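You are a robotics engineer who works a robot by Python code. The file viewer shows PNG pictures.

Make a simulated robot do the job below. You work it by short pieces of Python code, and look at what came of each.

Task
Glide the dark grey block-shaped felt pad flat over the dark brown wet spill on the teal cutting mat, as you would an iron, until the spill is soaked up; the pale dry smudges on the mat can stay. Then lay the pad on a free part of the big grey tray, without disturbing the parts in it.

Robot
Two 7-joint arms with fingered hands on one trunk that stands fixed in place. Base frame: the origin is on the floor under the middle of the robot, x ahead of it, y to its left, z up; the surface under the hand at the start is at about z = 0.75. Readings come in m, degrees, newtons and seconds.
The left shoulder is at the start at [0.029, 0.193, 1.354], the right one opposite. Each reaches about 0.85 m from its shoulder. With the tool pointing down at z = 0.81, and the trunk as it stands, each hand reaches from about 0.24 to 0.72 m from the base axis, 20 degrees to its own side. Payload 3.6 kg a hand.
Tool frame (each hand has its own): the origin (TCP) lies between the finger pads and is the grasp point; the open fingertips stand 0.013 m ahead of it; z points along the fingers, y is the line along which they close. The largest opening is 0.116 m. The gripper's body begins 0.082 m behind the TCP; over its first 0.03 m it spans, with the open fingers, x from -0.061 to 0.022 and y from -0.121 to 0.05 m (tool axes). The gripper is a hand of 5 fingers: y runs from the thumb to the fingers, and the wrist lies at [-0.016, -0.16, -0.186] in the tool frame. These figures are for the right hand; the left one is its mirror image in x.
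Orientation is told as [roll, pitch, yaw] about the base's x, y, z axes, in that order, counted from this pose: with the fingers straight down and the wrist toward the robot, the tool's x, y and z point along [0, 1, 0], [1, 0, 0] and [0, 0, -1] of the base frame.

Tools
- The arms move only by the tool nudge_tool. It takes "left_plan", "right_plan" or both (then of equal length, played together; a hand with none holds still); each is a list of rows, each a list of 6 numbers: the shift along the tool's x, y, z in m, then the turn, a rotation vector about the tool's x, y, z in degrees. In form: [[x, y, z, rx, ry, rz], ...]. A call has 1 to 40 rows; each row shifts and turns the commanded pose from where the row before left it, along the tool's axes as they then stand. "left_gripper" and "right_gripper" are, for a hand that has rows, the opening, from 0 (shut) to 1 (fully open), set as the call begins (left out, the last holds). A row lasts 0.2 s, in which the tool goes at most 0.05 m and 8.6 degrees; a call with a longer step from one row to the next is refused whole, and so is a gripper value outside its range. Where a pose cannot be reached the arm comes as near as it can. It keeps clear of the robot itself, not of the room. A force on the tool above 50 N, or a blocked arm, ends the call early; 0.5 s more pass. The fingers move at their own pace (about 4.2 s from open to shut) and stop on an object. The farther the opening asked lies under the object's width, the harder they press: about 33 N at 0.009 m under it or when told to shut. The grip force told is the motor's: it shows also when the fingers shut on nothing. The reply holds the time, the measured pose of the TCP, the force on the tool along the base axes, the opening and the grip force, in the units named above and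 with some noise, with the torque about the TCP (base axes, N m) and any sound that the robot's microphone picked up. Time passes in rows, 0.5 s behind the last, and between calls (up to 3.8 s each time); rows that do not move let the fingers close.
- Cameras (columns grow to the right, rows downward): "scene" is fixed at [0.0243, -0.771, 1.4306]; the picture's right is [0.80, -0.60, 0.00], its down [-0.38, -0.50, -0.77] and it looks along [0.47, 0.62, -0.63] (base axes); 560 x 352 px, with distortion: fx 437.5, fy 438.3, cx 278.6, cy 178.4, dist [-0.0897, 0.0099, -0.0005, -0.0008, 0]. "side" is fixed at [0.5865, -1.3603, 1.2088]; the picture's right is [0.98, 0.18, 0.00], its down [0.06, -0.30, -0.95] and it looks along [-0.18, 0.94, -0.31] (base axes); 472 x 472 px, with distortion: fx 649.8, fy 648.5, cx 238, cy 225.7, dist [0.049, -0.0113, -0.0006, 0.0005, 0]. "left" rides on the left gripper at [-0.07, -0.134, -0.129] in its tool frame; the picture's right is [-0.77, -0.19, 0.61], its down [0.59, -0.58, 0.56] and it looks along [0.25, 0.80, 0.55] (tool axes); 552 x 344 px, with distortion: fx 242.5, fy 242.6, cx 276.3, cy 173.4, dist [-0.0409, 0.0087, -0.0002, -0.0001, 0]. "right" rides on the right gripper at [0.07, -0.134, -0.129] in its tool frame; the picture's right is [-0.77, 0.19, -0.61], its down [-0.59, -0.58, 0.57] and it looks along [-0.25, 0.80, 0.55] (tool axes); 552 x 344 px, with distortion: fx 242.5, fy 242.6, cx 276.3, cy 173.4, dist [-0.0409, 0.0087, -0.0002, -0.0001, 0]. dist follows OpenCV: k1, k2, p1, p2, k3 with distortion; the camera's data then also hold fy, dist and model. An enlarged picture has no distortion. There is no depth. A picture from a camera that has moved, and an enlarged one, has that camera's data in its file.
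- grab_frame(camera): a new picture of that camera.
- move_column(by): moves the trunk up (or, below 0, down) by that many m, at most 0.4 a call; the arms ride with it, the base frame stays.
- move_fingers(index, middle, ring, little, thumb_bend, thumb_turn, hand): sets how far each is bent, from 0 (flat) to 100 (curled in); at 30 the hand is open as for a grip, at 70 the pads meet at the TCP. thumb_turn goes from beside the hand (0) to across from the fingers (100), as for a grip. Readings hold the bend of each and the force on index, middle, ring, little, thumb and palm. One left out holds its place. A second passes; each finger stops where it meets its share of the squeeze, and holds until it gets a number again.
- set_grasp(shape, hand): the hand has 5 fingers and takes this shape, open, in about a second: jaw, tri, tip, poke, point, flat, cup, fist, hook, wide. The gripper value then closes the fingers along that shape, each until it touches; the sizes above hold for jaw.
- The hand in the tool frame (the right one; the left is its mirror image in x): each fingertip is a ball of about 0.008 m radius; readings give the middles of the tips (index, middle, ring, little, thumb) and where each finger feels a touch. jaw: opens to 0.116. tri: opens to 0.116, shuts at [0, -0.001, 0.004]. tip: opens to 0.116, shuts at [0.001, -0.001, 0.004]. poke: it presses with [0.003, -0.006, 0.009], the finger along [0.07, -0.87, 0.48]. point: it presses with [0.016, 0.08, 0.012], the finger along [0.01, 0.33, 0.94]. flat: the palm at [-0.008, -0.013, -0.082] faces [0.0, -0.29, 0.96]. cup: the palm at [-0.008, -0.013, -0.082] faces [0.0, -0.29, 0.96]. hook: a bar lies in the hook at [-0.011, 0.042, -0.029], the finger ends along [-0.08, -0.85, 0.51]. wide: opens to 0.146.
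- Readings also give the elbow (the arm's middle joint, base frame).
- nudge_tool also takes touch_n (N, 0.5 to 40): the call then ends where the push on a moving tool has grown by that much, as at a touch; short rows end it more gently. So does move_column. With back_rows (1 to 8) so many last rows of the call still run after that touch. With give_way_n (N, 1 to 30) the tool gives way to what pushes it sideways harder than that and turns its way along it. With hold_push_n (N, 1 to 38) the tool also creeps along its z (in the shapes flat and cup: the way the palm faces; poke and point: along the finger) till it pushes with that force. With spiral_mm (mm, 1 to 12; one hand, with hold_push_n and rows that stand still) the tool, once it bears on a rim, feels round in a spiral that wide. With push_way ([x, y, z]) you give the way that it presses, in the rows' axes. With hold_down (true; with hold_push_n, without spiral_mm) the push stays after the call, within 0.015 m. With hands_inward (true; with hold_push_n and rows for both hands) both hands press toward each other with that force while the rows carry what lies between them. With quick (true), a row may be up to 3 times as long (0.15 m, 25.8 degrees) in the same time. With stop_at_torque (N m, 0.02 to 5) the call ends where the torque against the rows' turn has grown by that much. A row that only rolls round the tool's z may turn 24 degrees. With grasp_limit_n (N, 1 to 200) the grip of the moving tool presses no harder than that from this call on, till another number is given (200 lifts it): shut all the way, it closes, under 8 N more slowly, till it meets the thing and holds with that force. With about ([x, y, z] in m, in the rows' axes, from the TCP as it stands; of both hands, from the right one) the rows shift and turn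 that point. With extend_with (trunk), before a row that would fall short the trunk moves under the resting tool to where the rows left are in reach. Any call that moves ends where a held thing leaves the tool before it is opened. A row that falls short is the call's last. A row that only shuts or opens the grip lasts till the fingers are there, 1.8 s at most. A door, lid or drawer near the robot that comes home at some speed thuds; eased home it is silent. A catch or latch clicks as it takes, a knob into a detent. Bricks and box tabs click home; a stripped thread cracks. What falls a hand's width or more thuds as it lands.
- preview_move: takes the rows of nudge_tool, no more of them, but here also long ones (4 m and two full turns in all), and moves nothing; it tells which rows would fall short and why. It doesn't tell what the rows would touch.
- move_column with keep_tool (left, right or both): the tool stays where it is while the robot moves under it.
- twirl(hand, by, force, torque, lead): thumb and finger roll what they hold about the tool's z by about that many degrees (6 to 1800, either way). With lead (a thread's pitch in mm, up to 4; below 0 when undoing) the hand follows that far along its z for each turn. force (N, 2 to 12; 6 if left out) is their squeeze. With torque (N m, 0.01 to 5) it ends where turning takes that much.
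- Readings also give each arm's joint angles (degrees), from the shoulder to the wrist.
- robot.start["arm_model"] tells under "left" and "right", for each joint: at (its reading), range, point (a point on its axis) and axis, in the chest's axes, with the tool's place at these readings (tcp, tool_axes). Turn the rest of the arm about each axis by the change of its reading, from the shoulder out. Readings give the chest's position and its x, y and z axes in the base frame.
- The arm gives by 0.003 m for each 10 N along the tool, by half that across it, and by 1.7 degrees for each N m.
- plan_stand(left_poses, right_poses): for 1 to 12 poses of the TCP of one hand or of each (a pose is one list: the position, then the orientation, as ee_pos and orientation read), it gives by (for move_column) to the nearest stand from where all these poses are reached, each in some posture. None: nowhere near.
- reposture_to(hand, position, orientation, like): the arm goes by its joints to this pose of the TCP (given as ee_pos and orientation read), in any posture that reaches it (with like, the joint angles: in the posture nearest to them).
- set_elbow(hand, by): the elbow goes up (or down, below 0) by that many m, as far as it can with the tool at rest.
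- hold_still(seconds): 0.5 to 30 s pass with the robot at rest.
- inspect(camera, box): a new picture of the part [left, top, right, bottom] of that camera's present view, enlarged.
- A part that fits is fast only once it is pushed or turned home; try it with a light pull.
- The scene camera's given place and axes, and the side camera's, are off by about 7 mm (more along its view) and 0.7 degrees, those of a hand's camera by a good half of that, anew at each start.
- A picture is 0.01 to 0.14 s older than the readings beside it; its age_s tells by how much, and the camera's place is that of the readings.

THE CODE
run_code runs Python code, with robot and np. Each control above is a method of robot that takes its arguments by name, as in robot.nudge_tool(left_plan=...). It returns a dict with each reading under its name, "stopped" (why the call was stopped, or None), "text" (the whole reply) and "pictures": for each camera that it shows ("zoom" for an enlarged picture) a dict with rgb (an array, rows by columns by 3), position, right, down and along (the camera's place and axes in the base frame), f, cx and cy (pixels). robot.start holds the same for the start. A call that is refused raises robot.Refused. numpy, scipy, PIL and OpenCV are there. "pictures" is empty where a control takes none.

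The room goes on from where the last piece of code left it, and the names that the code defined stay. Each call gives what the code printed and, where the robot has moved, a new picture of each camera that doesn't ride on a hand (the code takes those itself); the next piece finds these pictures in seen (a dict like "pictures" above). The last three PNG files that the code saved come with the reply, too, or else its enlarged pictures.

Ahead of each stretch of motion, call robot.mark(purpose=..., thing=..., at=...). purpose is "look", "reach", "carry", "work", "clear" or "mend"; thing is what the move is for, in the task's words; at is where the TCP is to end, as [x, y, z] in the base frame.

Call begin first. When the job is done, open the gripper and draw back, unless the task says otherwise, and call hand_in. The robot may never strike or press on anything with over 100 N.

Request:
begin()

```text
The code runs in /workdir/runs/start0.
t: 0.0
left_ee_pos: [0.4328, 0.0, 0.9571]
left_orientation: [0.0, 0.0, -0.1]
left_ft_force: [-0.4, -0.7, 1.1]
left_torque: [-0.02, -0.04, -0.03]
left_opening: 0.1161
left_grasp_force: 0.1
left_shape: jaw
left_bend: [30.0, 30.0, 30.0, 30.0, 30.0, 98.0]
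left_finger forces: [0.1, 0.0, 0.0, 0.1, 0.0, 0.0]
left_fingertips: [[-0.0085, 0.0663, 0.0044], [0.0099, 0.0664, 0.0047], [0.0281, 0.0665, -0.0007], [0.0433, 0.0661, -0.0206], [0.0001, -0.0657, 0.004]]
left_joint angles: [10.6, 11.1, -44.0, 116.2, -20.9, -82.4, 47.4]
left_elbow: [0.102, 0.2275, 1.051]
right_ee_pos: [0.2987, -0.3117, 1.015]
right_orientation: [0.1, -0.1, 0.1]
right_ft_force: [-0.7, -0.7, -0.5]
right_torque: [0.01, 0.0, -0.02]
right_opening: 0.1159
right_grasp_force: 0.1
right_shape: jaw
right_bend: [30.0, 30.0, 30.0, 30.0, 30.0, 98.0]
right_finger forces: [0.0, 0.0, 0.1, 0.0, 0.1, 0.0]
right_fingertips: [[0.0095, 0.0658, 0.0056], [-0.0098, 0.0665, 0.0052], [-0.0288, 0.066, -0.0002], [-0.0443, 0.0663, -0.0201], [0.0001, -0.0672, 0.0038]]
right_joint angles: [-38.0, 40.3, 13.2, 143.8, 30.1, -54.8, 18.9]
right_elbow: [-0.1444, -0.3874, 1.1672]
trunk travel left (down, up): [-0.547, 0.216]
chest position: [0.0056, -0.0003, 1.3547]
chest axes: [[0.9999, -0.0002, -0.0169], [0.0002, 1.0, 0.0002], [0.0169, -0.0002, 0.9999]]
at 0 s; pictures: scene, side
```

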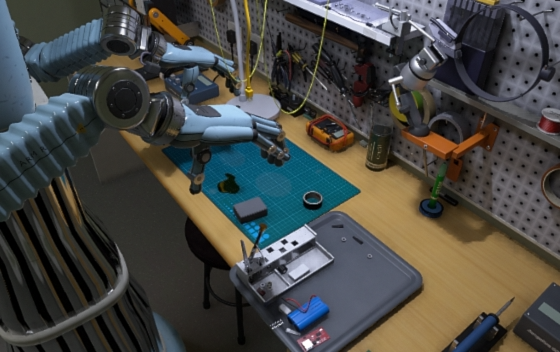

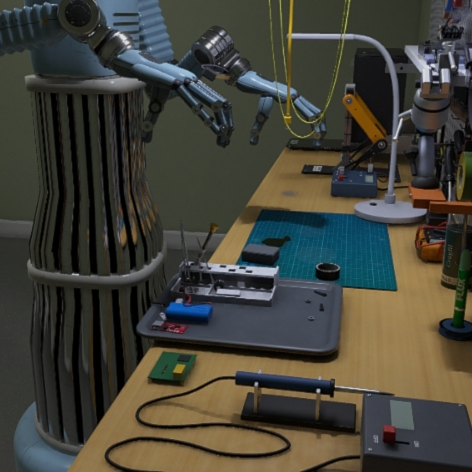

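```python
from PIL import Image
import cv2
print(robot.start.keys())
print(robot.start['arm_model'])
def save(p,name,scale=1):
    im=Image.fromarray(p['rgb'])
    if scale!=1: im=im.resize((int(im.width*scale),int(im.height*scale)),Image.LANCZOS)
    im.save(name)
z1=robot.inspect(camera='scene',box=[160,120,370,260])['pictures']['zoom']
z2=robot.inspect(camera='side',box=[200,190,400,320])['pictures']['zoom']
z3=robot.inspect(camera='scene',box=[215,200,440,352])['pictures']['zoom']
print({k:v for k,v in z1.items() if k!='rgb'}, z1['rgb'].shape)
save(z1,'a.png');save(z2,'b.png');save(z3,'c.png')
```

```text
dict_keys(['stopped', 'text', 't', 'left_ee_pos', 'left_orientation', 'left_ft_force', 'left_torque', 'left_opening', 'left_grasp_force', 'left_shape', 'left_bend', 'left_finger forces', 'left_fingertips', 'left_joint angles', 'left_elbow', 'right_ee_pos', 'right_orientation', 'right_ft_force', 'right_torque', 'right_opening', 'right_grasp_force', 'right_shape', 'right_bend', 'right_finger forces', 'right_fingertips', 'right_joint angles', 'right_elbow', 'trunk travel left (down, up)', 'chest position', 'chest axes', 'pictures', 'arm_model'])
{'left': {'at': [10.6, 11.13, -44.03, 116.23, -20.93, -82.37, 47.4], 'range': [[-66.0, 170.0], [-23.0, 147.0], [-147.0, 147.0], [2.0, 144.0], [-164.0, 164.0], [-115.0, 115.0], [-172.0, 172.0]], 'point': [[0.0199, 0.1249, 0.0001], [0.0235, 0.1928, 0.0004], [0.0407, 0.2104, -0.0899], [0.1009, 0.2304, -0.3009], [0.1644, 0.1588, -0.2877], [0.2704, 0.0159, -0.2057], [0.3119, 0.016, -0.2418]], 'axis': [[0.0, -0.9554, -0.2953], [0.9829, -0.0543, 0.1759], [-0.183, -0.1879, 0.965], [-0.6971, -0.6673, -0.2621], [-0.5409, 0.7295, -0.4186], [-0.483, -0.6769, -0.5555], [-0.7543, -0.0004, 0.6565]], 'slides': [False, False, False, False, False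, False, False], 'tcp': [0.4336, -0.0002, -0.3893], 'tool_axes': [[-0.0003, 1.0, 0.0003], [0.9999, 0.0003, 0.0169], [0.0169, 0.0003, -0.9999]]}, 'right': {'at': [-37.97, 40.3, 13.24, 143.81, 30.11, -54.79, 18.86], 'range': [[-66.0, 170.0], [-23.0, 147.0], [-147.0, 147.0], [2.0, 144.0], [-164.0, 164.0], [-115.0, 115.0], [-172.0, 172.0]], 'point': [[0.0199, -0.1243, 0.0001], [0.0075, -0.191, 0.0042], [-0.0455, -0.2462, -0.0497], [-0.1451, -0.3853, -0.1886], [-0.0486, -0.3795, -0.1901], [0.136, -0.3277, -0.15], [0.1775, -0.3277, -0.1861]], 'axis': [[0.0, -0.9553, 0.2957], [-0.7884, 0.1819, 0.5876], [-0.5658, -0.5893, -0.5767], [0.0544, -0.7245, 0.6871], [0.9424, 0.2646, 0.2044], [0.2126, -0.946, 0.2445], [0.7543, -0.0002, -0.6565]], 'slides': [False, False, False, False, False, False, False], 'tcp': [0.2992, -0.3115, -0.3337], 'tool_axes': [[-0.0004, 1.0, -0.0007], [0.9999, 0.0004, 0.0168], [0.0168, -0.0007, -0.9999]]}}
{'position': array([ 0.0243, -0.771 ,  1.4306]), 'right': array([ 0.7962, -0.605 ,  0.    ]), 'down': array([-0.3836, -0.5048, -0.7733]), 'along': array([ 0.4678,  0.6157, -0.634 ]), 'f': 1086.6, 'cx': 314.0, 'cy': 145.6, 'age_s': 0.026} (350, 560, 3)
at 0 s; pictures: a.png, b.png, c.png
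```

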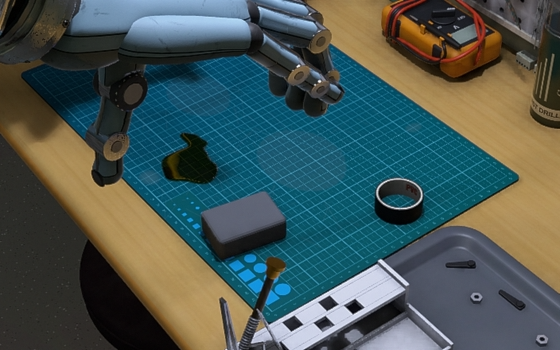

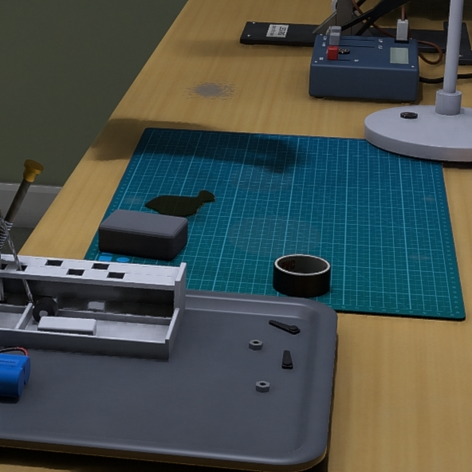

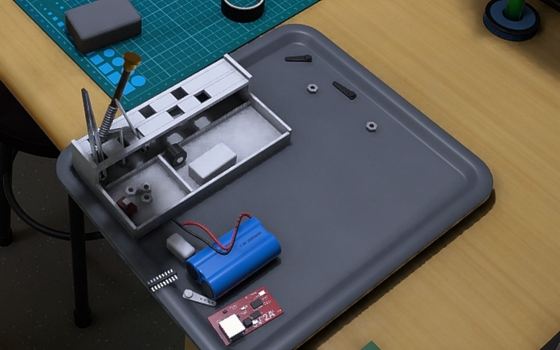

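```python
pl=robot.grab_frame(camera='left')['pictures']['left']
pr=robot.grab_frame(camera='right')['pictures']['right']
for p in (pl,pr): print({k:v for k,v in p.items() if k!='rgb'})
save(pl,'a.png',2);save(pr,'b.png',2)
for c in ('scene','side'): print({k:v for k,v in robot.start['pictures'][c].items() if k!='rgb'})
```

```text
{'position': array([ 0.2989, -0.0718,  1.0876]), 'right': array([-0.1871, -0.7692, -0.611 ]), 'down': array([-0.5762,  0.5897, -0.5659]), 'along': array([ 0.7956,  0.2463, -0.5535]), 'f': 242.5, 'cx': 276.3, 'cy': 173.4, 'fy': 242.6, 'dist': array([-0.0409,  0.0087, -0.0002, -0.0001,  0.    ]), 'model': 'radial', 'age_s': 0.029}
{'position': array([ 0.1642, -0.2426,  1.1438]), 'right': array([ 0.1862, -0.7692,  0.6113]), 'down': array([-0.5765, -0.5894, -0.5659]), 'along': array([ 0.7956, -0.2471, -0.5531]), 'f': 242.5, 'cx': 276.3, 'cy': 173.4, 'fy': 242.6, 'dist': array([-0.0409,  0.0087, -0.0002, -0.0001,  0.    ]), 'model': 'radial', 'age_s': 0.046}
{'position': array([ 0.0243, -0.771 ,  1.4306]), 'right': array([ 0.7962, -0.605 ,  0.    ]), 'down': array([-0.3836, -0.5048, -0.7733]), 'along': array([ 0.4678,  0.6157, -0.634 ]), 'f': 437.5, 'cx': 278.6, 'cy': 178.4, 'fy': 438.3, 'dist': array([-0.0897,  0.0099, -0.0005, -0.0008,  0.    ]), 'model': 'radial', 'age_s': 0.026}
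{'position': array([ 0.5865, -1.3603,  1.2088]), 'right': array([0.9828, 0.1847, 0.    ]), 'down': array([ 0.0567, -0.3016, -0.9518]), 'along': array([-0.1758,  0.9354, -0.3068]), 'f': 649.8, 'cx': 238.0, 'cy': 225.7, 'fy': 648.5, 'dist': array([ 0.049 , -0.0113, -0.0006,  0.0005,  0.    ]), 'model': 'radial', 'age_s': 0.048}
at 0 s; pictures: a.png, b.png
```

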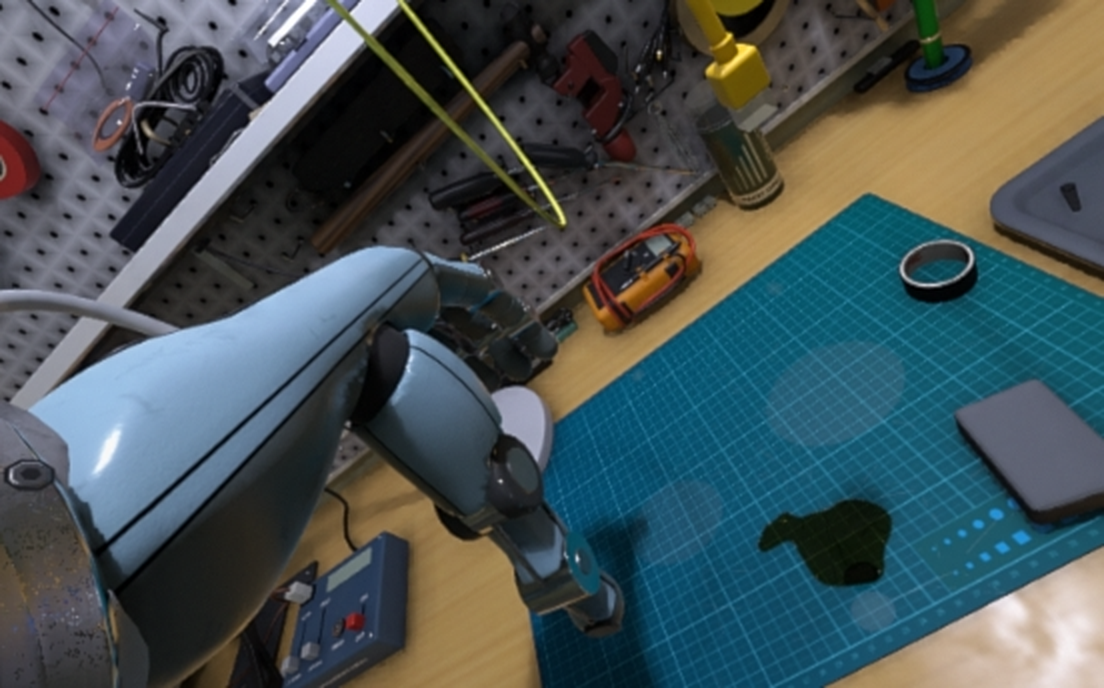

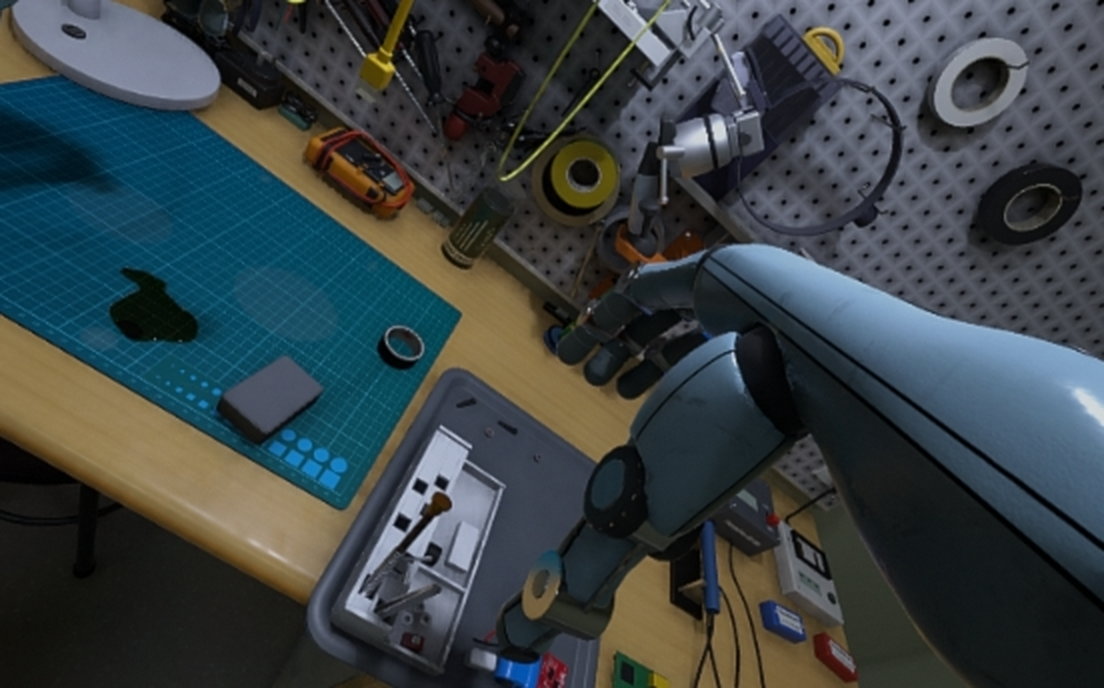

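```python
def ray(p,u,v):
    K=np.array([[p['f'],0,p['cx']],[0,p.get('fy',p['f']),p['cy']],[0,0,1.]])
    d=np.array(p.get('dist',np.zeros(5)),float)
    x,y=cv2.undistortPoints(np.array([[[u,v]]],float),K,d)[0,0]
    r=x*np.array(p['right'])+y*np.array(p['down'])+np.array(p['along'])
    return np.array(p['position']),r/np.linalg.norm(r)
def onz(p,u,v,z):
    o,r=ray(p,u,v); return o+r*(z-o[2])/r[2]
def proj(p,P):
    P=np.atleast_2d(P).astype(float)-p['position']
    C=np.stack([P@p['right'],P@p['down'],P@p['along']],1)
    x=C[:,0]/C[:,2];y=C[:,1]/C[:,2]
    k1,k2,p1,p2,k3=p.get('dist',np.zeros(5))
    r2=x*x+y*y;s=1+k1*r2+k2*r2**2+k3*r2**3
    xd=x*s+2*p1*x*y+p2*(r2+2*x*x);yd=y*s+p1*(r2+2*y*y)+2*p2*x*y
    return np.stack([p['f']*xd+p['cx'],p.get('fy',p['f'])*yd+p['cy']],1)
def tri(obs):
    A=np.zeros((3,3));b=np.zeros(3);L=[]
    for p,u,v in obs:
        o,r=ray(p,u,v);M=np.eye(3)-np.outer(r,r);A+=M;b+=M@o;L.append((o,M))
    X=np.linalg.solve(A,b)
    return X,[round(float(np.linalg.norm(M@(X-o))),4) for o,M in L]
def ortho(p,z,x0,x1,y0,y1,res=0.0005):
    # picture up = +x, left = +y
    xs=np.arange(x1,x0,-res);ys=np.arange(y1,y0,-res)
    X,Y=np.meshgrid(xs,ys,indexing='ij')
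    uv=proj(p,np.stack([X.ravel(),Y.ravel(),np.full(X.size,z)],1)).reshape(X.shape+(2,)).astype(np.float32)
    return cv2.remap(p['rgb'],uv[...,0],uv[...,1],cv2.INTER_CUBIC)
zs=robot.inspect(camera='scene',box=[205,165,300,230])['pictures']['zoom']
zd=robot.inspect(camera='side',box=[228,215,308,285])['pictures']['zoom']
zl=robot.inspect(camera='left',box=[440,175,552,275])['pictures']['zoom']
zr=robot.inspect(camera='right',box=[90,165,185,230])['pictures']['zoom']
for z in (zs,zd,zl,zr): print(z['rgb'].shape)
save(zs,'a.png',2);save(zl,'b.png',2);save(zr,'c.png',2)
```

```text
(350, 560, 3)
(472, 472, 3)
(347, 552, 3)
(347, 552, 3)
at 0 s; pictures: a.png, b.png, c.png
```

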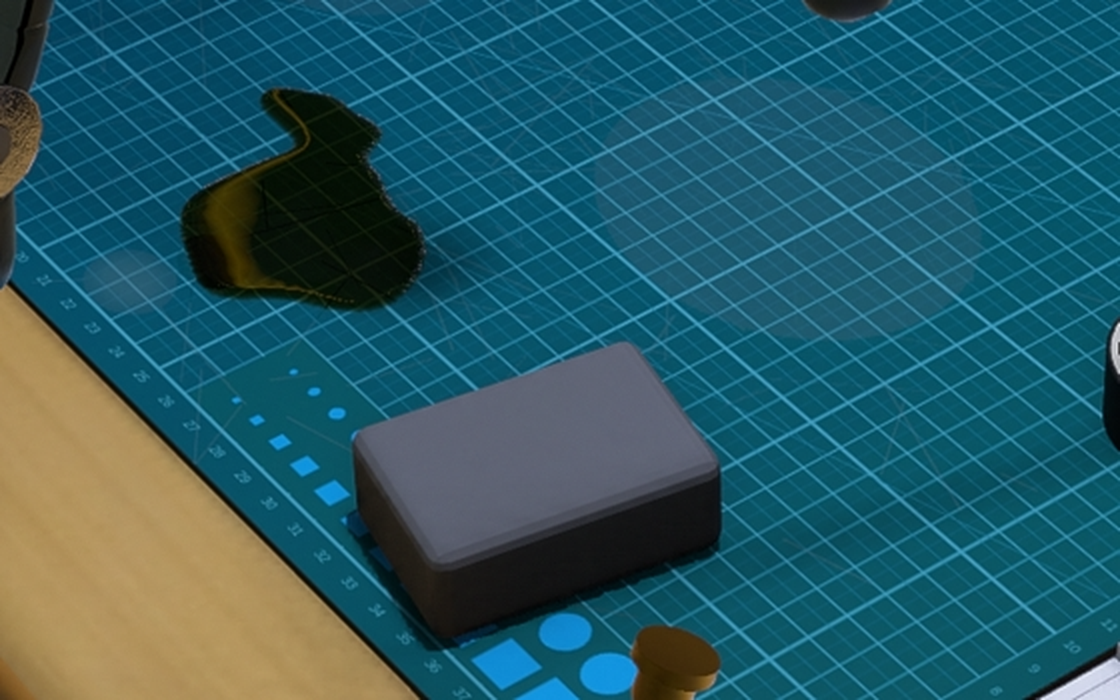

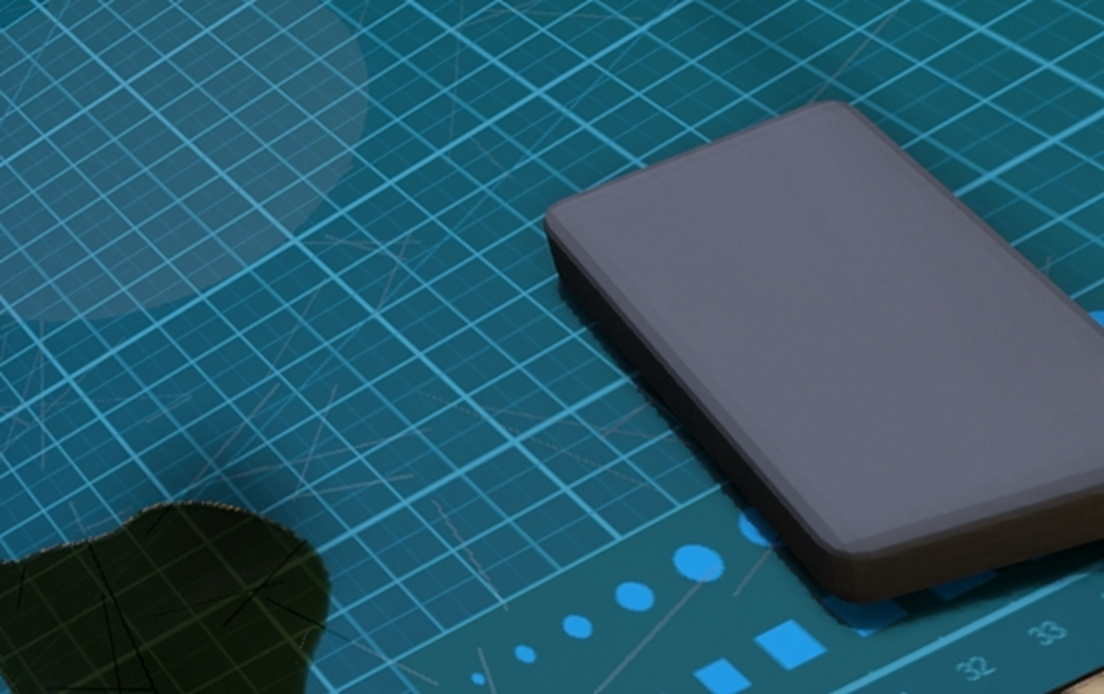

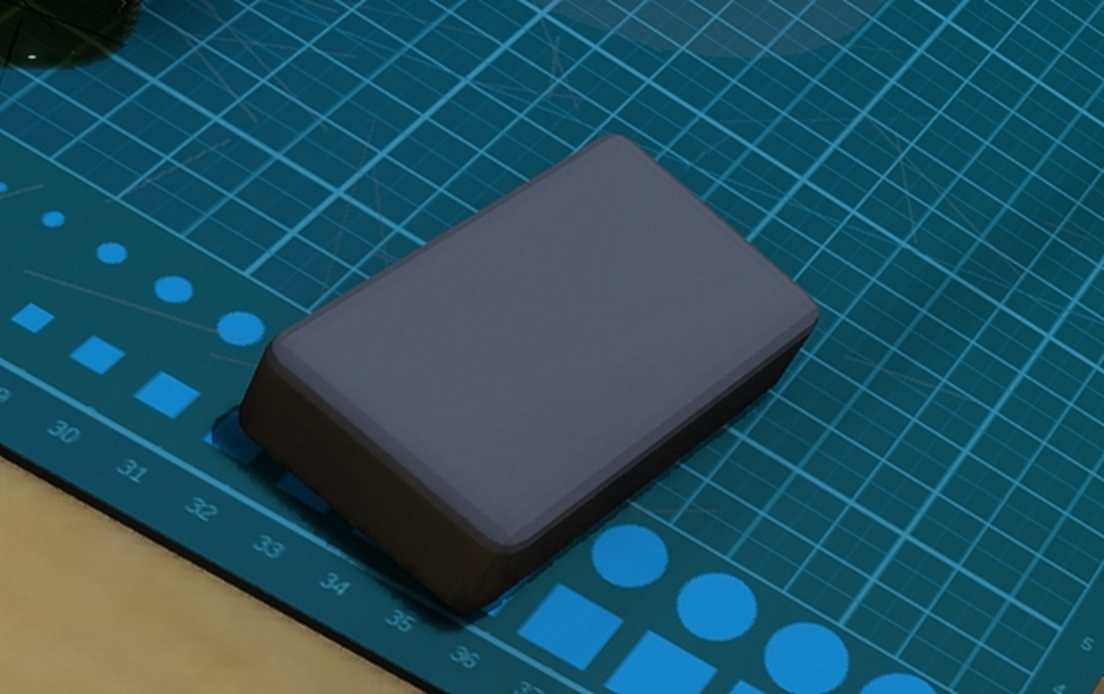

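```python
save(zd,'a.png',2)
```

```text
at 0 s; pictures: a.png
```

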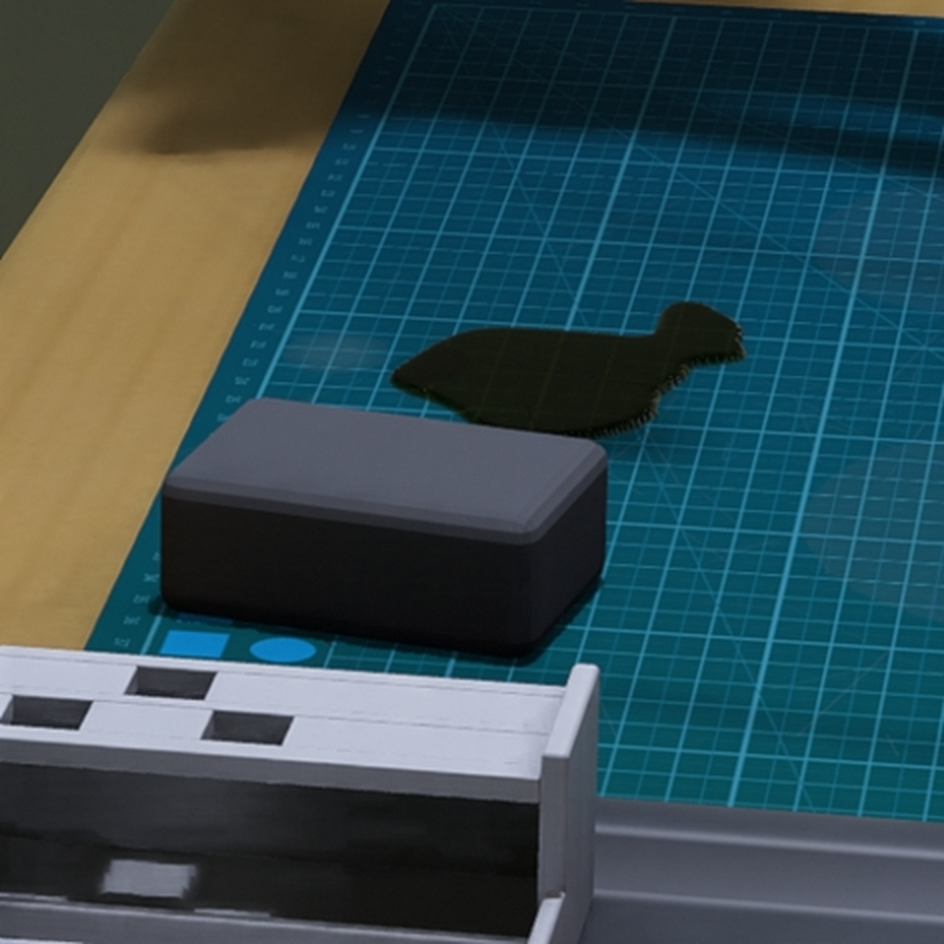

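```python
h=lambda p,u,v:(p,(u+.5)/2-.5,(v+.5)/2-.5)
C={'A':[h(zs,354,436),h(zl,848,560),h(zr,268,343),h(zd,250,397)],
'B':[h(zs,629,338),h(zl,541,213),h(zr,613,130),h(zd,610,443)],
'C':[h(zs,723,467),h(zl,838,95),h(zr,823,314),h(zd,532,538)],
'D':[h(zs,437,572),h(zr,505,556),h(zd,160,488)]}
for k,o in C.items(): print(k,*tri(o), tri([x for x in o if x[0] is zl or x[0] is zr]) if k!='D' else '')
print('big',tri([h(zs,565,632),h(zr,629,556)]),tri([h(zs,608,673),h(zr,716,607),h(zd,283,650)]))
for n,(p,pts) in dict(s=(zs,[(294,371),(314,391),(337,413),(565,632),(608,673)]),l=(zl,[(478,679),(525,654),(577,627),(634,597),(698,562)]),r=(zr,[(53,218),(111,253),(173,289),(240,328),(629,556),(716,607)]),d=(zd,[(283,650)])).items():
    print(n,[onz(*h(p,*q),0.752).round(4).tolist() for q in pts])
ims=[ortho(p,0.752,0.25,0.70,-0.35,0.15,0.001) for p in (pl,pr,z1)]
Image.fromarray(np.hstack(ims)).save('a.png')
```

```text
A [ 0.38097136 -0.15243541  0.77505113] [0.0099, 0.0079, 0.0086, 0.0016] (array([ 0.39567365, -0.15548483,  0.74957957]), [0.0003, 0.0003])
B [ 0.44279355 -0.16280132  0.77547843] [0.0101, 0.0075, 0.0091, 0.002] (array([ 0.46271028, -0.16701583,  0.74871613]), [0.0002, 0.0002])
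C [ 0.43591093 -0.20571787  0.77421667] [0.0101, 0.0083, 0.0094, 0.0016] (array([ 0.45575224, -0.2133651 ,  0.74706106]), [0.0005, 0.0005])
D [ 0.36941135 -0.19885666  0.77664799] [0.0086, 0.0057, 0.0058] 
big (array([ 0.37931259, -0.21718429,  0.7723079 ]), [0.0032, 0.0032]) (array([ 0.39193671, -0.22474205,  0.75780326]), [0.0089, 0.0059, 0.0081])
s [[0.3848, -0.1018, 0.752], [0.3848, -0.1098, 0.752], [0.385, -0.1187, 0.752], [0.3865, -0.2017, 0.752], [0.3868, -0.2164, 0.752]]
l [[0.4022, -0.1037, 0.752], [0.4024, -0.1116, 0.752], [0.4025, -0.1202, 0.752], [0.4027, -0.1295, 0.752], [0.403, -0.14, 0.752]]
r [[0.394, -0.1231, 0.752], [0.394, -0.132, 0.752], [0.3941, -0.1415, 0.752], [0.3943, -0.1519, 0.752], [0.395, -0.2155, 0.752], [0.3952, -0.2304, 0.752]]
d [[0.397, -0.206, 0.752]]
at 0 s; pictures: a.png
```

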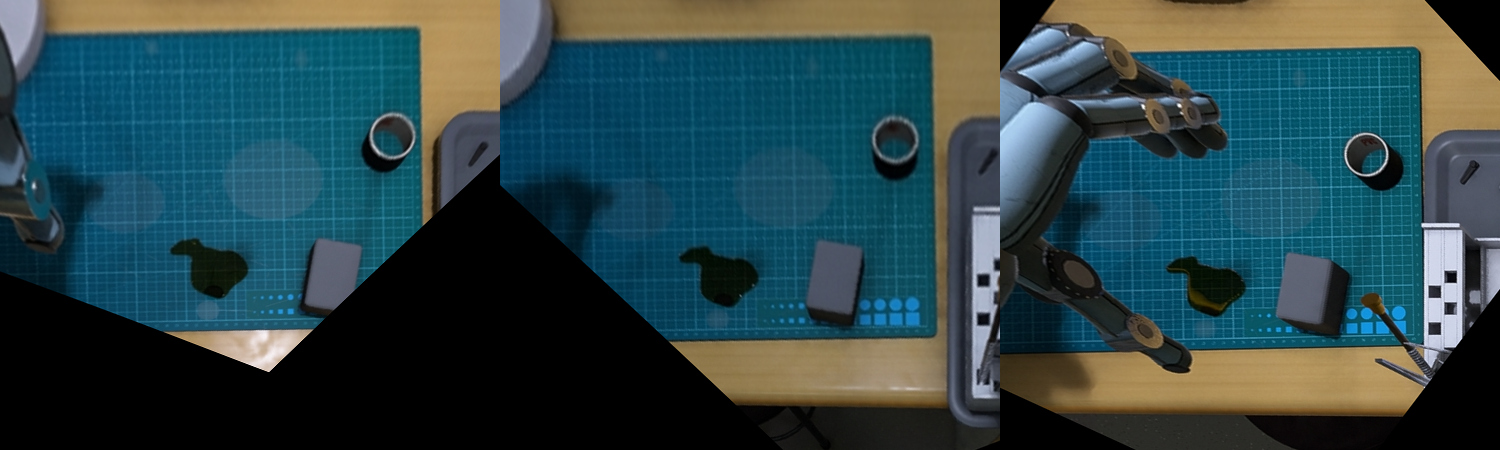

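```python
S=robot.start['pictures']
base={'scene':S['scene'],'side':S['side'],'left':pl,'right':pr}
def zoom_at(cam,P,half,basep=None):
    p=basep or base[cam]
    u,v=proj(p,P)[0];H,W=p['rgb'].shape[:2]
    if not(0<u<W and 0<v<H): return None
    hv=half*H/W
    u=np.clip(u,half,W-half);v=np.clip(v,hv,H-hv)
    return robot.inspect(camera=cam,box=[int(u-half),int(v-hv),int(u+half),int(v+hv)])['pictures']['zoom']
feat={'matFR':[0.662,-0.275,0.752],'matNR':[0.362,-0.28,0.752]}
feat['nut1']=onz(z3,312,88,0.757)+[0.008,-0.003,0];feat['nut2']=onz(z3,371,126,0.757)+[0.008,-0.003,0]
feat['tape']=[0.55,-0.235,0.772]
feat['matNL']=[0.36,0.17,0.752]
print(feat)
Z={};T=200
sheet=np.zeros((4*T,len(feat)*T,3),np.uint8);OFF={}
for i,c in enumerate(base):
    for j,(k,P) in enumerate(feat.items()):
        z=zoom_at(c,P,46 if c!='side' else 45)
        if z is None: continue
        Z[c,k]=z
        u,v=proj(z,P)[0];H,W=z['rgb'].shape[:2]
        u0=int(np.clip(u-T/2,0,W-T));v0=int(np.clip(v-T/2,0,H-T));OFF[c,k]=(u0-j*T,v0-i*T)
        sheet[i*T:(i+1)*T,j*T:(j+1)*T]=z['rgb'][v0:v0+T,u0:u0+T]
Image.fromarray(sheet).save('a.png')
```

```text
{'matFR': [0.662, -0.275, 0.752], 'matNR': [0.362, -0.28, 0.752], 'nut1': array([ 0.51602889, -0.36078767,  0.757     ]), 'nut2': array([ 0.52611632, -0.42588763,  0.757     ]), 'tape': [0.55, -0.235, 0.772], 'matNL': [0.36, 0.17, 0.752]}
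at 0 s; pictures: a.png
```

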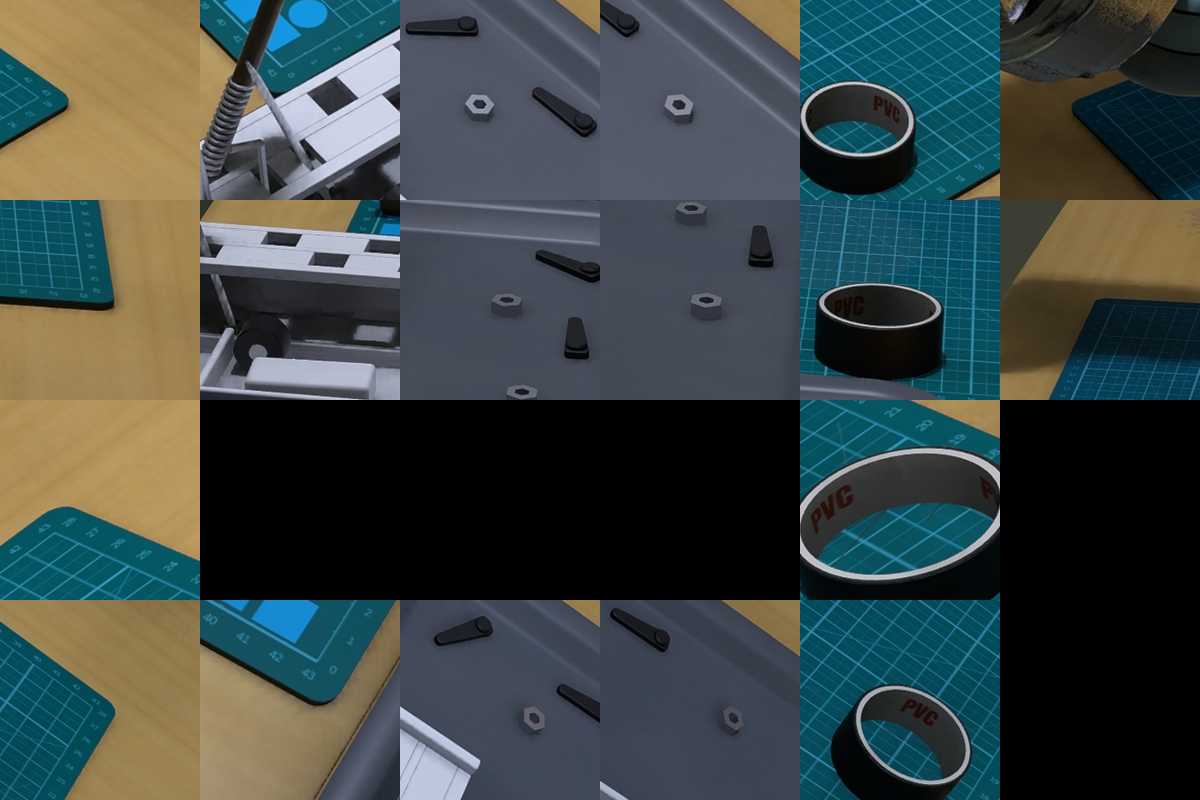

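```python
from scipy.optimize import least_squares
from scipy.spatial.transform import Rotation as Rot
obs=[]
def add(c,k,u,v,name=None):
    o=OFF[c,k];obs.append((c,name or k,Z[c,k],u+o[0],v+o[1],1.5))
for c,uv in dict(scene=(72,100),side=(115,303),left=(61,503),right=(118,711)).items(): add(c,'matFR',*uv)
add('right','matNR',326,705);add('scene','matNR',276,96)
for c,uv in dict(scene=(480,104),side=(507,300),right=(534,718)).items(): add(c,'nut1',*uv)
for c,uv in dict(scene=(679,105),side=(706,300),right=(733,718)).items(): add(c,'nut2',*uv)
for c,uv in dict(scene=(858,119),side=(880,306),left=(901,514),right=(915,734)).items(): add(c,'tape',*uv)
add('scene','matNL',1069,104);add('side','matNL',1096,299)
nm={id(zs):'scene',id(zd):'side',id(zl):'left',id(zr):'right'}
for k,o in C.items():
    for p,u,v in o: obs.append((nm[id(p)],'pad'+k,p,u,v,3))
for k,o in dict(matc1=[h(zs,294,371),h(zl,478,679)],matc3=[h(zs,337,413),h(zl,577,627),h(zr,53,218)],matc5=[h(zl,698,562),h(zr,173,289)],matb1=[h(zs,565,632),h(zr,629,556),h(zd,283,650)],matb2=[h(zs,608,673),h(zr,716,607)]).items():
    for p,u,v in o: obs.append((nm[id(p)],k,p,u,v,1))
names=sorted({o[1] for o in obs});cams=list(base)
def corr(p,d):
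    q=dict(p);R=Rot.from_rotvec(d[3:]).as_matrix()
    q['position']=np.array(p['position'])+d[:3]
    for a in('right','down','along'): q[a]=R@np.array(p[a])
    return q
X0=np.array([tri([(o[2],o[3],o[4]) for o in obs if o[1]==n])[0] for n in names])
known=[]
def res(x):
    D=x[:24].reshape(4,6);zm=x[24];X=x[25:].reshape(-1,3);r=[]
    for c,n,p,u,v,s in obs: r+=list((proj(corr(p,D[cams.index(c)]),X[names.index(n)])[0]-[u,v])/s)
    for c,P,p,u,v,s in known: r+=list((proj(corr(p,D[cams.index(c)]),P)[0]-[u,v])/s)
    for i,c in enumerate(cams):
        f=1 if i<2 else .55
        r+=list(D[i,:3]/(0.005*f))+list(D[i,3:]/np.radians(0.5*f))
    for n in names:
        if n.startswith('mat'): r.append((X[names.index(n),2]-zm)/0.0002)
    r.append((zm-0.752)/0.005)
    return np.array(r)
sol=least_squares(res,np.r_[np.zeros(24),0.752,X0.ravel()],x_scale=0.005)
D=dict(zip(cams,sol.x[:24].reshape(4,6)));print(sol.cost,sol.x[24])
for c in cams: print(c,D[c][:3].round(4),np.degrees(D[c][3:]).round(2))
PT=dict(zip(names,sol.x[25:].reshape(-1,3)))
for n in names: print(n,PT[n].round(4))
R0=np.array([[0,1,0],[1,0,0],[0,0,-1.]])
def Rof(o): return Rot.from_euler('xyz',o,degrees=True).as_matrix()@R0
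def tips(r,hand): return np.array(r[hand+'_ee_pos'])+np.array(r[hand+'_fingertips'])@Rof(r[hand+'_orientation']).T
def draw(p,P,scale=2,rad=0.008,col=(255,0,0)):
    im=cv2.resize(p['rgb'],None,fx=scale,fy=scale,interpolation=cv2.INTER_CUBIC)
    for X,uv in zip(P,proj(p,P)):
        rr=rad*p['f']/((X-p['position'])@p['along'])*scale
        cv2.circle(im,tuple(int(round(a)) for a in (uv+.5)*scale-.5),max(1,int(rr)),col,1)
    return im
TP=np.vstack([tips(robot.start,'left'),tips(robot.start,'right')])
f1=robot.inspect(camera='side',box=[135,60,335,180])['pictures']['zoom']
f2=robot.inspect(camera='scene',box=[150,60,310,205])['pictures']['zoom']
Image.fromarray(draw(corr(f1,D['side']),TP)).save('a.png');Image.fromarray(draw(corr(f2,D['scene']),TP)).save('b.png')
```

```text
143.77340587040925 0.7565142262116876
scene [ 0.0098 -0.0153  0.0046] [0.3  0.02 0.07]
side [-0.0005  0.0018 -0.0042] [ 0.28 -0.28  0.14]
left [-0.0066 -0.0012  0.0083] [-0.09  0.12 -0.81]
right [ 0.0038  0.0053 -0.0098] [-0.39 -0.77  0.18]
matFR [ 0.6647 -0.2781  0.7564]
matNL [0.3572 0.1701 0.7565]
matNR [ 0.3673 -0.282   0.7565]
matb1 [ 0.3971 -0.2123  0.7566]
matb2 [ 0.3971 -0.2269  0.7567]
matc1 [ 0.3958 -0.1078  0.7563]
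matc3 [ 0.3956 -0.1239  0.7563]
matc5 [ 0.3952 -0.1424  0.7568]
nut1 [ 0.5183 -0.3683  0.7629]
nut2 [ 0.5283 -0.4331  0.7626]
padA [ 0.3829 -0.1569  0.7781]
padB [ 0.4445 -0.1673  0.7786]
padC [ 0.4376 -0.21    0.7772]
padD [ 0.3744 -0.2014  0.7788]
tape [ 0.5423 -0.241   0.7741]
at 0 s; pictures: a.png, b.png
```

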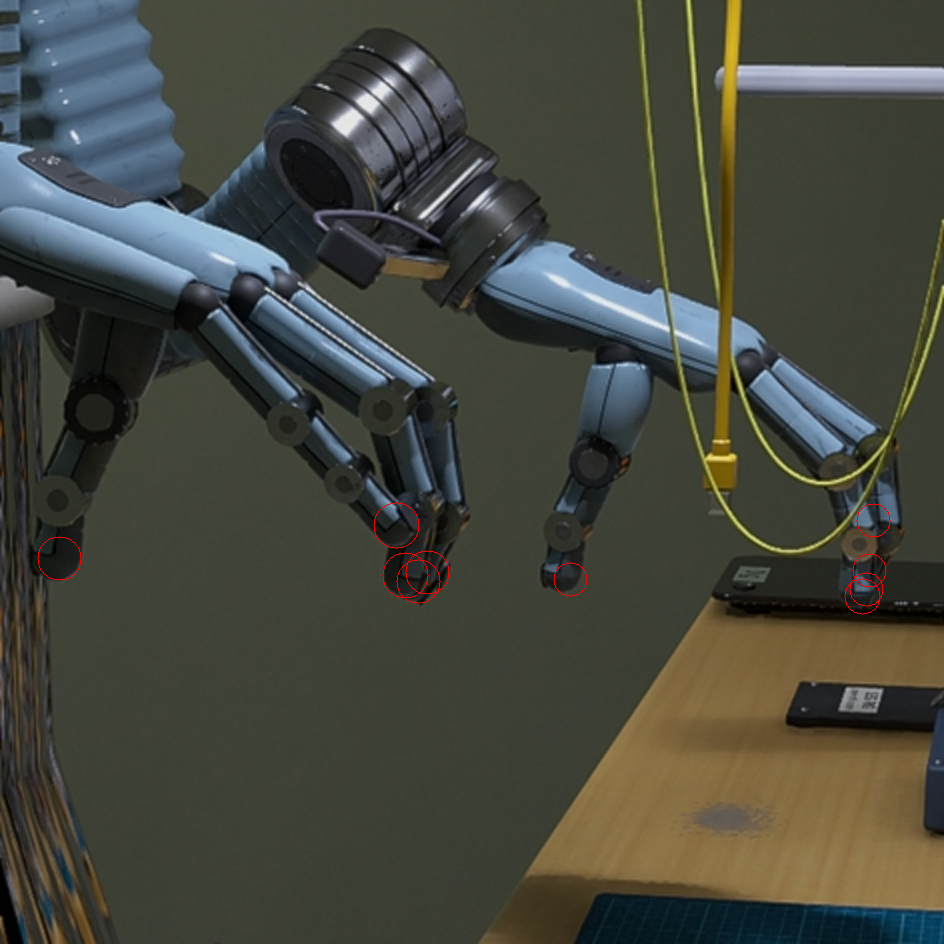

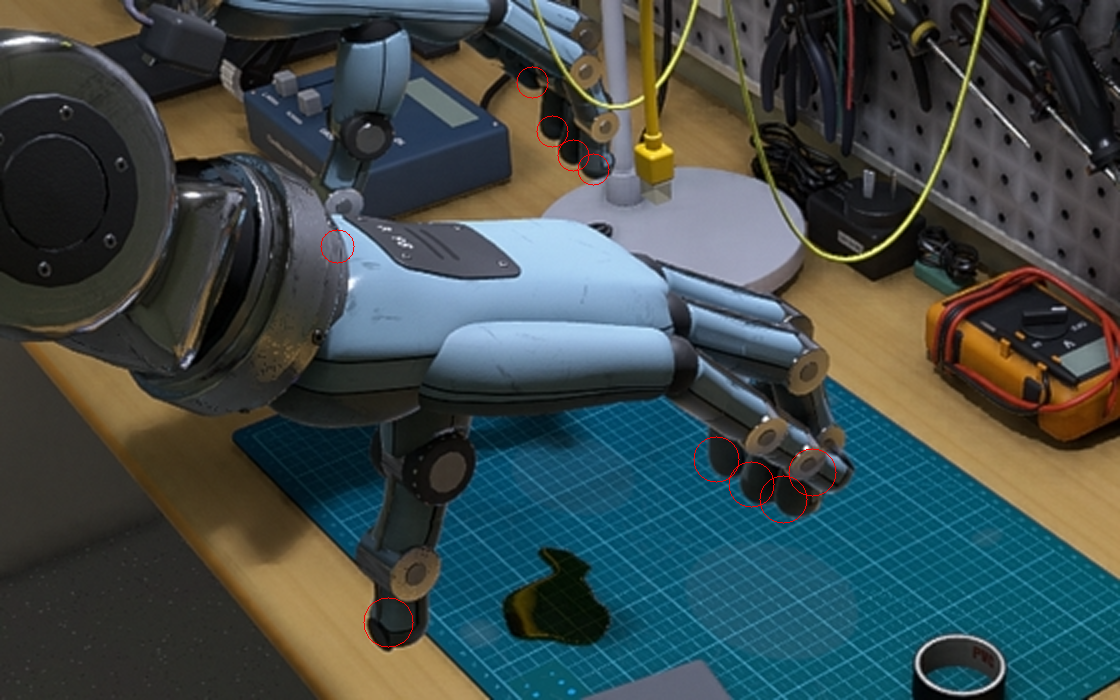

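```python
obs=[o for o in obs if not(o[0]=='right' and o[1] in('matc3','matc5'))]
for k,q in (('matc3',(111,253)),('matc5',(240,328))):
    p,u,v=h(zr,*q);obs.append(('right',k,p,u,v,1))
def solve():
    global sol,D,PT
    sol=least_squares(res,np.r_[np.zeros(24),0.752,X0.ravel()],x_scale=0.005)
    D=dict(zip(cams,sol.x[:24].reshape(4,6)));print(sol.cost,sol.x[24])
    for c in cams: print(c,D[c][:3].round(4),np.degrees(D[c][3:]).round(2))
    PT=dict(zip(names,sol.x[25:].reshape(-1,3)))
    for n in names: print(n,PT[n].round(4))
solve()
known=[('side',TP[9],*h(f1,57,556),2.5),('side',TP[4],*h(f1,566,574),2.5),('side',TP[0],*h(f1,860,590),2.5),('scene',TP[9],*h(f2,395,622),3),('scene',TP[0],*h(f2,595,162),2.5),('scene',TP[5],*h(f2,729,455),3),('scene',TP[7],*h(f2,796,493),3)]
solve()
Image.fromarray(draw(corr(f1,D['side']),TP)).save('a.png');Image.fromarray(draw(corr(f2,D['scene']),TP)).save('b.png')
```

```text
11.99040642194454 0.7500033556408535
scene [ 0.003  -0.0039  0.0019] [-0.27 -0.36 -0.37]
side [-0.002  -0.001   0.0002] [-0.08 -0.28 -0.1 ]
left [-0.0036 -0.0027  0.0021] [-0.22  0.28 -0.09]
right [ 0.0033  0.0042 -0.0021] [ 0.28 -0.13  0.21]
matFR [ 0.6689 -0.2755  0.75  ]
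matNL [0.3613 0.1681 0.75  ]
matNR [ 0.3687 -0.2797  0.75  ]
matb1 [ 0.3994 -0.2085  0.75  ]
matb2 [ 0.3995 -0.2234  0.75  ]
matc1 [ 0.398  -0.1083  0.75  ]
matc3 [ 0.3983 -0.1249  0.75  ]
matc5 [ 0.3987 -0.1448  0.75  ]
nut1 [ 0.5203 -0.3669  0.758 ]
nut2 [ 0.5299 -0.4321  0.758 ]
padA [ 0.3844 -0.1545  0.7735]
padB [ 0.4468 -0.1649  0.7735]
padC [ 0.4399 -0.208   0.7723]
padD [ 0.3766 -0.1974  0.7722]
tape [ 0.5453 -0.2389  0.7689]
13.303146354411446 0.752200204742042
scene [ 0.0032 -0.0034  0.0022] [-0.23 -0.35 -0.31]
side [-0.003   0.0007  0.0011] [-0.05 -0.3  -0.06]
left [-0.0047 -0.0028  0.0031] [-0.27  0.27 -0.05]
right [ 0.0025  0.0042 -0.0012] [ 0.28 -0.15  0.24]
matFR [ 0.6671 -0.2751  0.7522]
matNL [0.3598 0.1676 0.7522]
matNR [ 0.3676 -0.2795  0.7522]
matb1 [ 0.3981 -0.2084  0.7522]
matb2 [ 0.3982 -0.2233  0.7522]
matc1 [ 0.3967 -0.1084  0.7522]
matc3 [ 0.3969 -0.1251  0.7522]
matc5 [ 0.3974 -0.1449  0.7522]
nut1 [ 0.5188 -0.3664  0.7601]
nut2 [ 0.5286 -0.4314  0.7601]
padA [ 0.3832 -0.1545  0.7757]
padB [ 0.4453 -0.1649  0.7757]
padC [ 0.4385 -0.2079  0.7745]
padD [ 0.3754 -0.1974  0.7744]
tape [ 0.5437 -0.2387  0.771 ]
at 0 s; pictures: a.png, b.png
```

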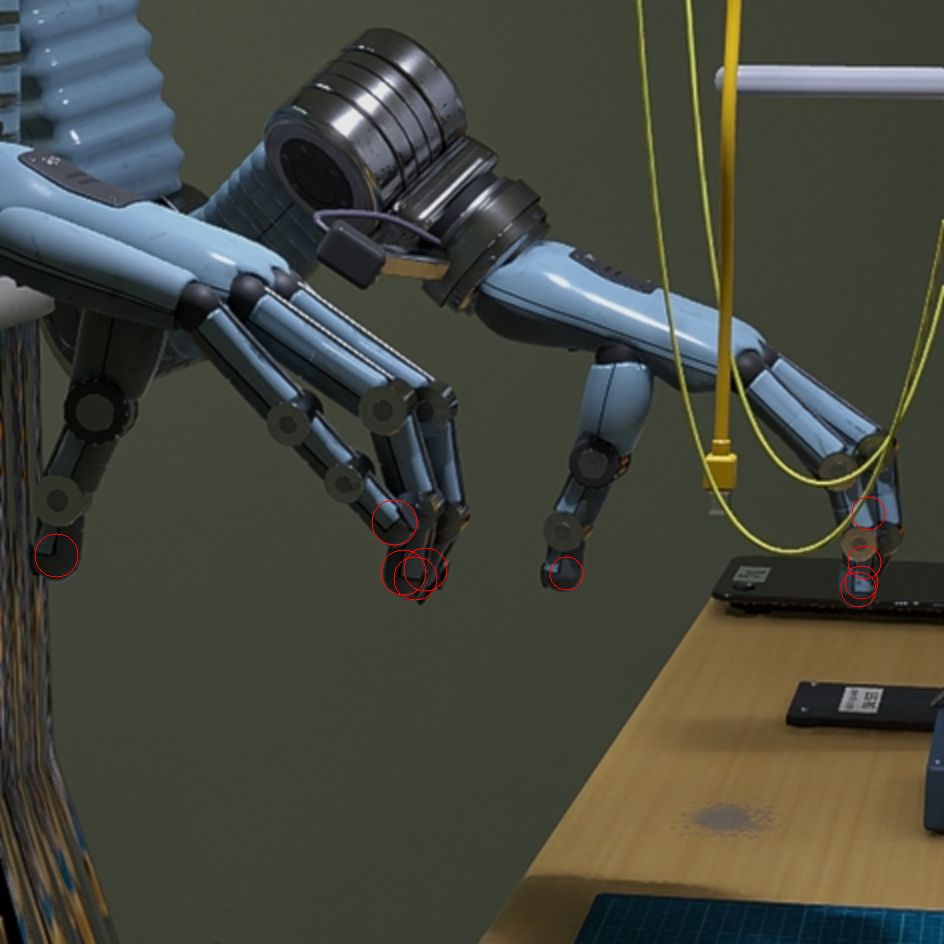

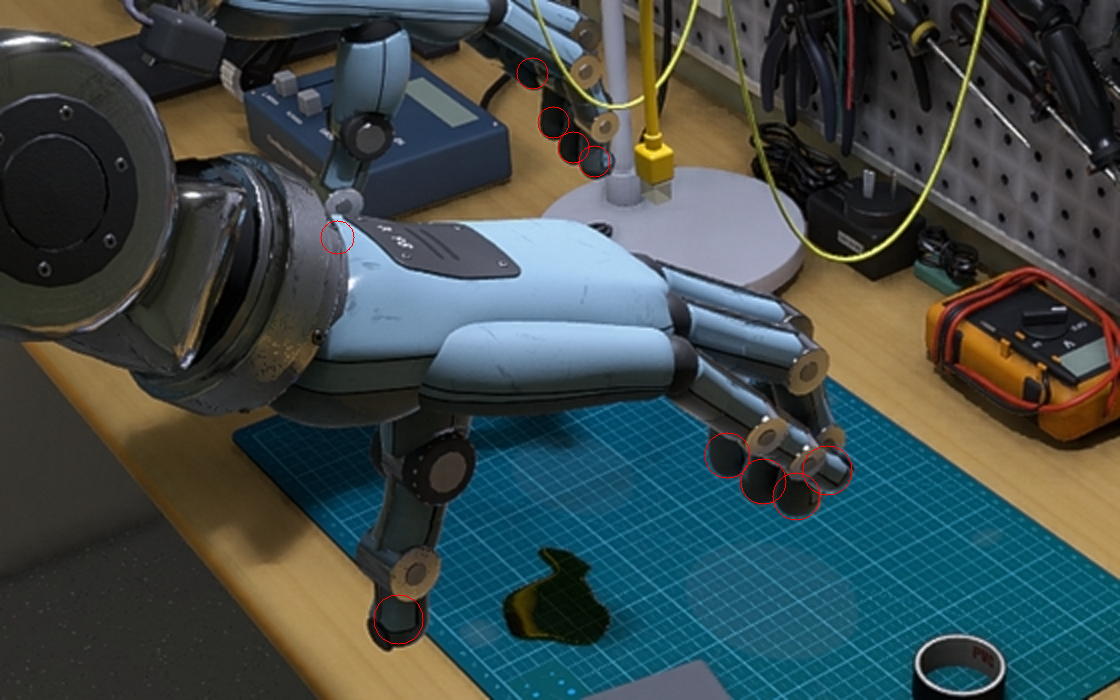

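```python
cs=lambda p:corr(p,D['scene']); cd=lambda p:corr(p,D['side']); cl=lambda p:corr(p,D['left'])
Rr0=np.stack([pr['right'],pr['down'],pr['along']],1)
def cr(p):
    R=np.stack([p['right'],p['down'],p['along']],1)@Rr0.T
    return corr(p,np.r_[R@D['right'][:3],R@D['right'][3:]])
print('usb',tri([h(cd(f1),720,470),h(cs(f2),654,160),h(cr(pr),376,70),h(cl(pl),738,75)]))
print('loop1',tri([h(cd(f1),790,551),h(cs(f2),843,259),h(cr(pr),505,179),h(cl(pl),561,224)]))
print('loop2',tri([h(cd(f1),835,484),h(cs(f2),615,106)]))
print('brush',tri([(cd(z2),33,166),(cs(z1),276,264),h(cr(pr),442,501)]))
print('tweezer',tri([(cd(S['side']),181,219),(cs(z3),85,90)]))
print('org top far',tri([(cd(z2),183,264),(cs(z1),381,260),h(cr(pr),441,426)]))
zsp=robot.inspect(camera='left',box=[360,230,480,310])['pictures']['zoom']
o1=ortho(cl(zsp),0.7522,0.37,0.49,-0.13,0.0,0.00025);o2=ortho(cs(zs),0.7522,0.37,0.49,-0.13,0.0,0.00025)
Image.fromarray(np.hstack([o1,o2])).save('a.png')
m=((o2[...,2]<40)&(o2.sum(2)>5)).astype(np.uint8);m=cv2.morphologyEx(m,cv2.MORPH_CLOSE,np.ones((9,9)))
n,lab,st,ce=cv2.connectedComponentsWithStats(m);k=1+np.argmax(st[1:,4]);ii,jj=np.nonzero(lab==k)
SP=np.stack([0.49-ii*0.00025,0-jj*0.00025],1);print(SP.min(0),SP.max(0),SP.mean(0),len(SP)*.025**2)
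t=ortho(cs(z3),0.756,0.25,0.65,-0.62,-0.25,0.0005)
for x in np.arange(0.25,0.66,0.05): cv2.line(t,(0,int((0.65-x)/.0005)),(15,int((0.65-x)/.0005)),(255,255,0));cv2.putText(t,'%.2f'%x,(18,int((0.65-x)/.0005)+4),0,.4,(255,255,0))
for y in np.arange(-0.6,-0.25,0.05): cv2.line(t,(int((-.25-y)/.0005),0),(int((-.25-y)/.0005),15),(255,255,0));cv2.putText(t,'%.2f'%y,(int((-.25-y)/.0005)-20,28),0,.4,(255,255,0))
Image.fromarray(t).save('b.png')
```

```text
usb (array([ 0.45059124, -0.13359235,  1.02205124]), [0.0004, 0.0003, 0.0014, 0.0015])
loop1 (array([ 0.49785801, -0.15430155,  0.99277507]), [0.0169, 0.0346, 0.0706, 0.0973])
loop2 (array([ 0.48876146, -0.04738903,  1.00265229]), [0.0024, 0.0024])
brush (array([ 0.34864056, -0.31820912,  0.86434936]), [0.0003, 0.0002, 0.0003])
tweezer (array([ 0.29350734, -0.33273699,  0.87639711]), [0.0006, 0.0006])
org top far (array([ 0.46008847, -0.30910152,  0.7930189 ]), [0.0011, 0.0004, 0.0008])
[ 0.39575 -0.102  ] [ 0.456   -0.02325] [ 0.4267122  -0.06574655] 26.435625000000005
at 0 s; pictures: a.png, b.png
```

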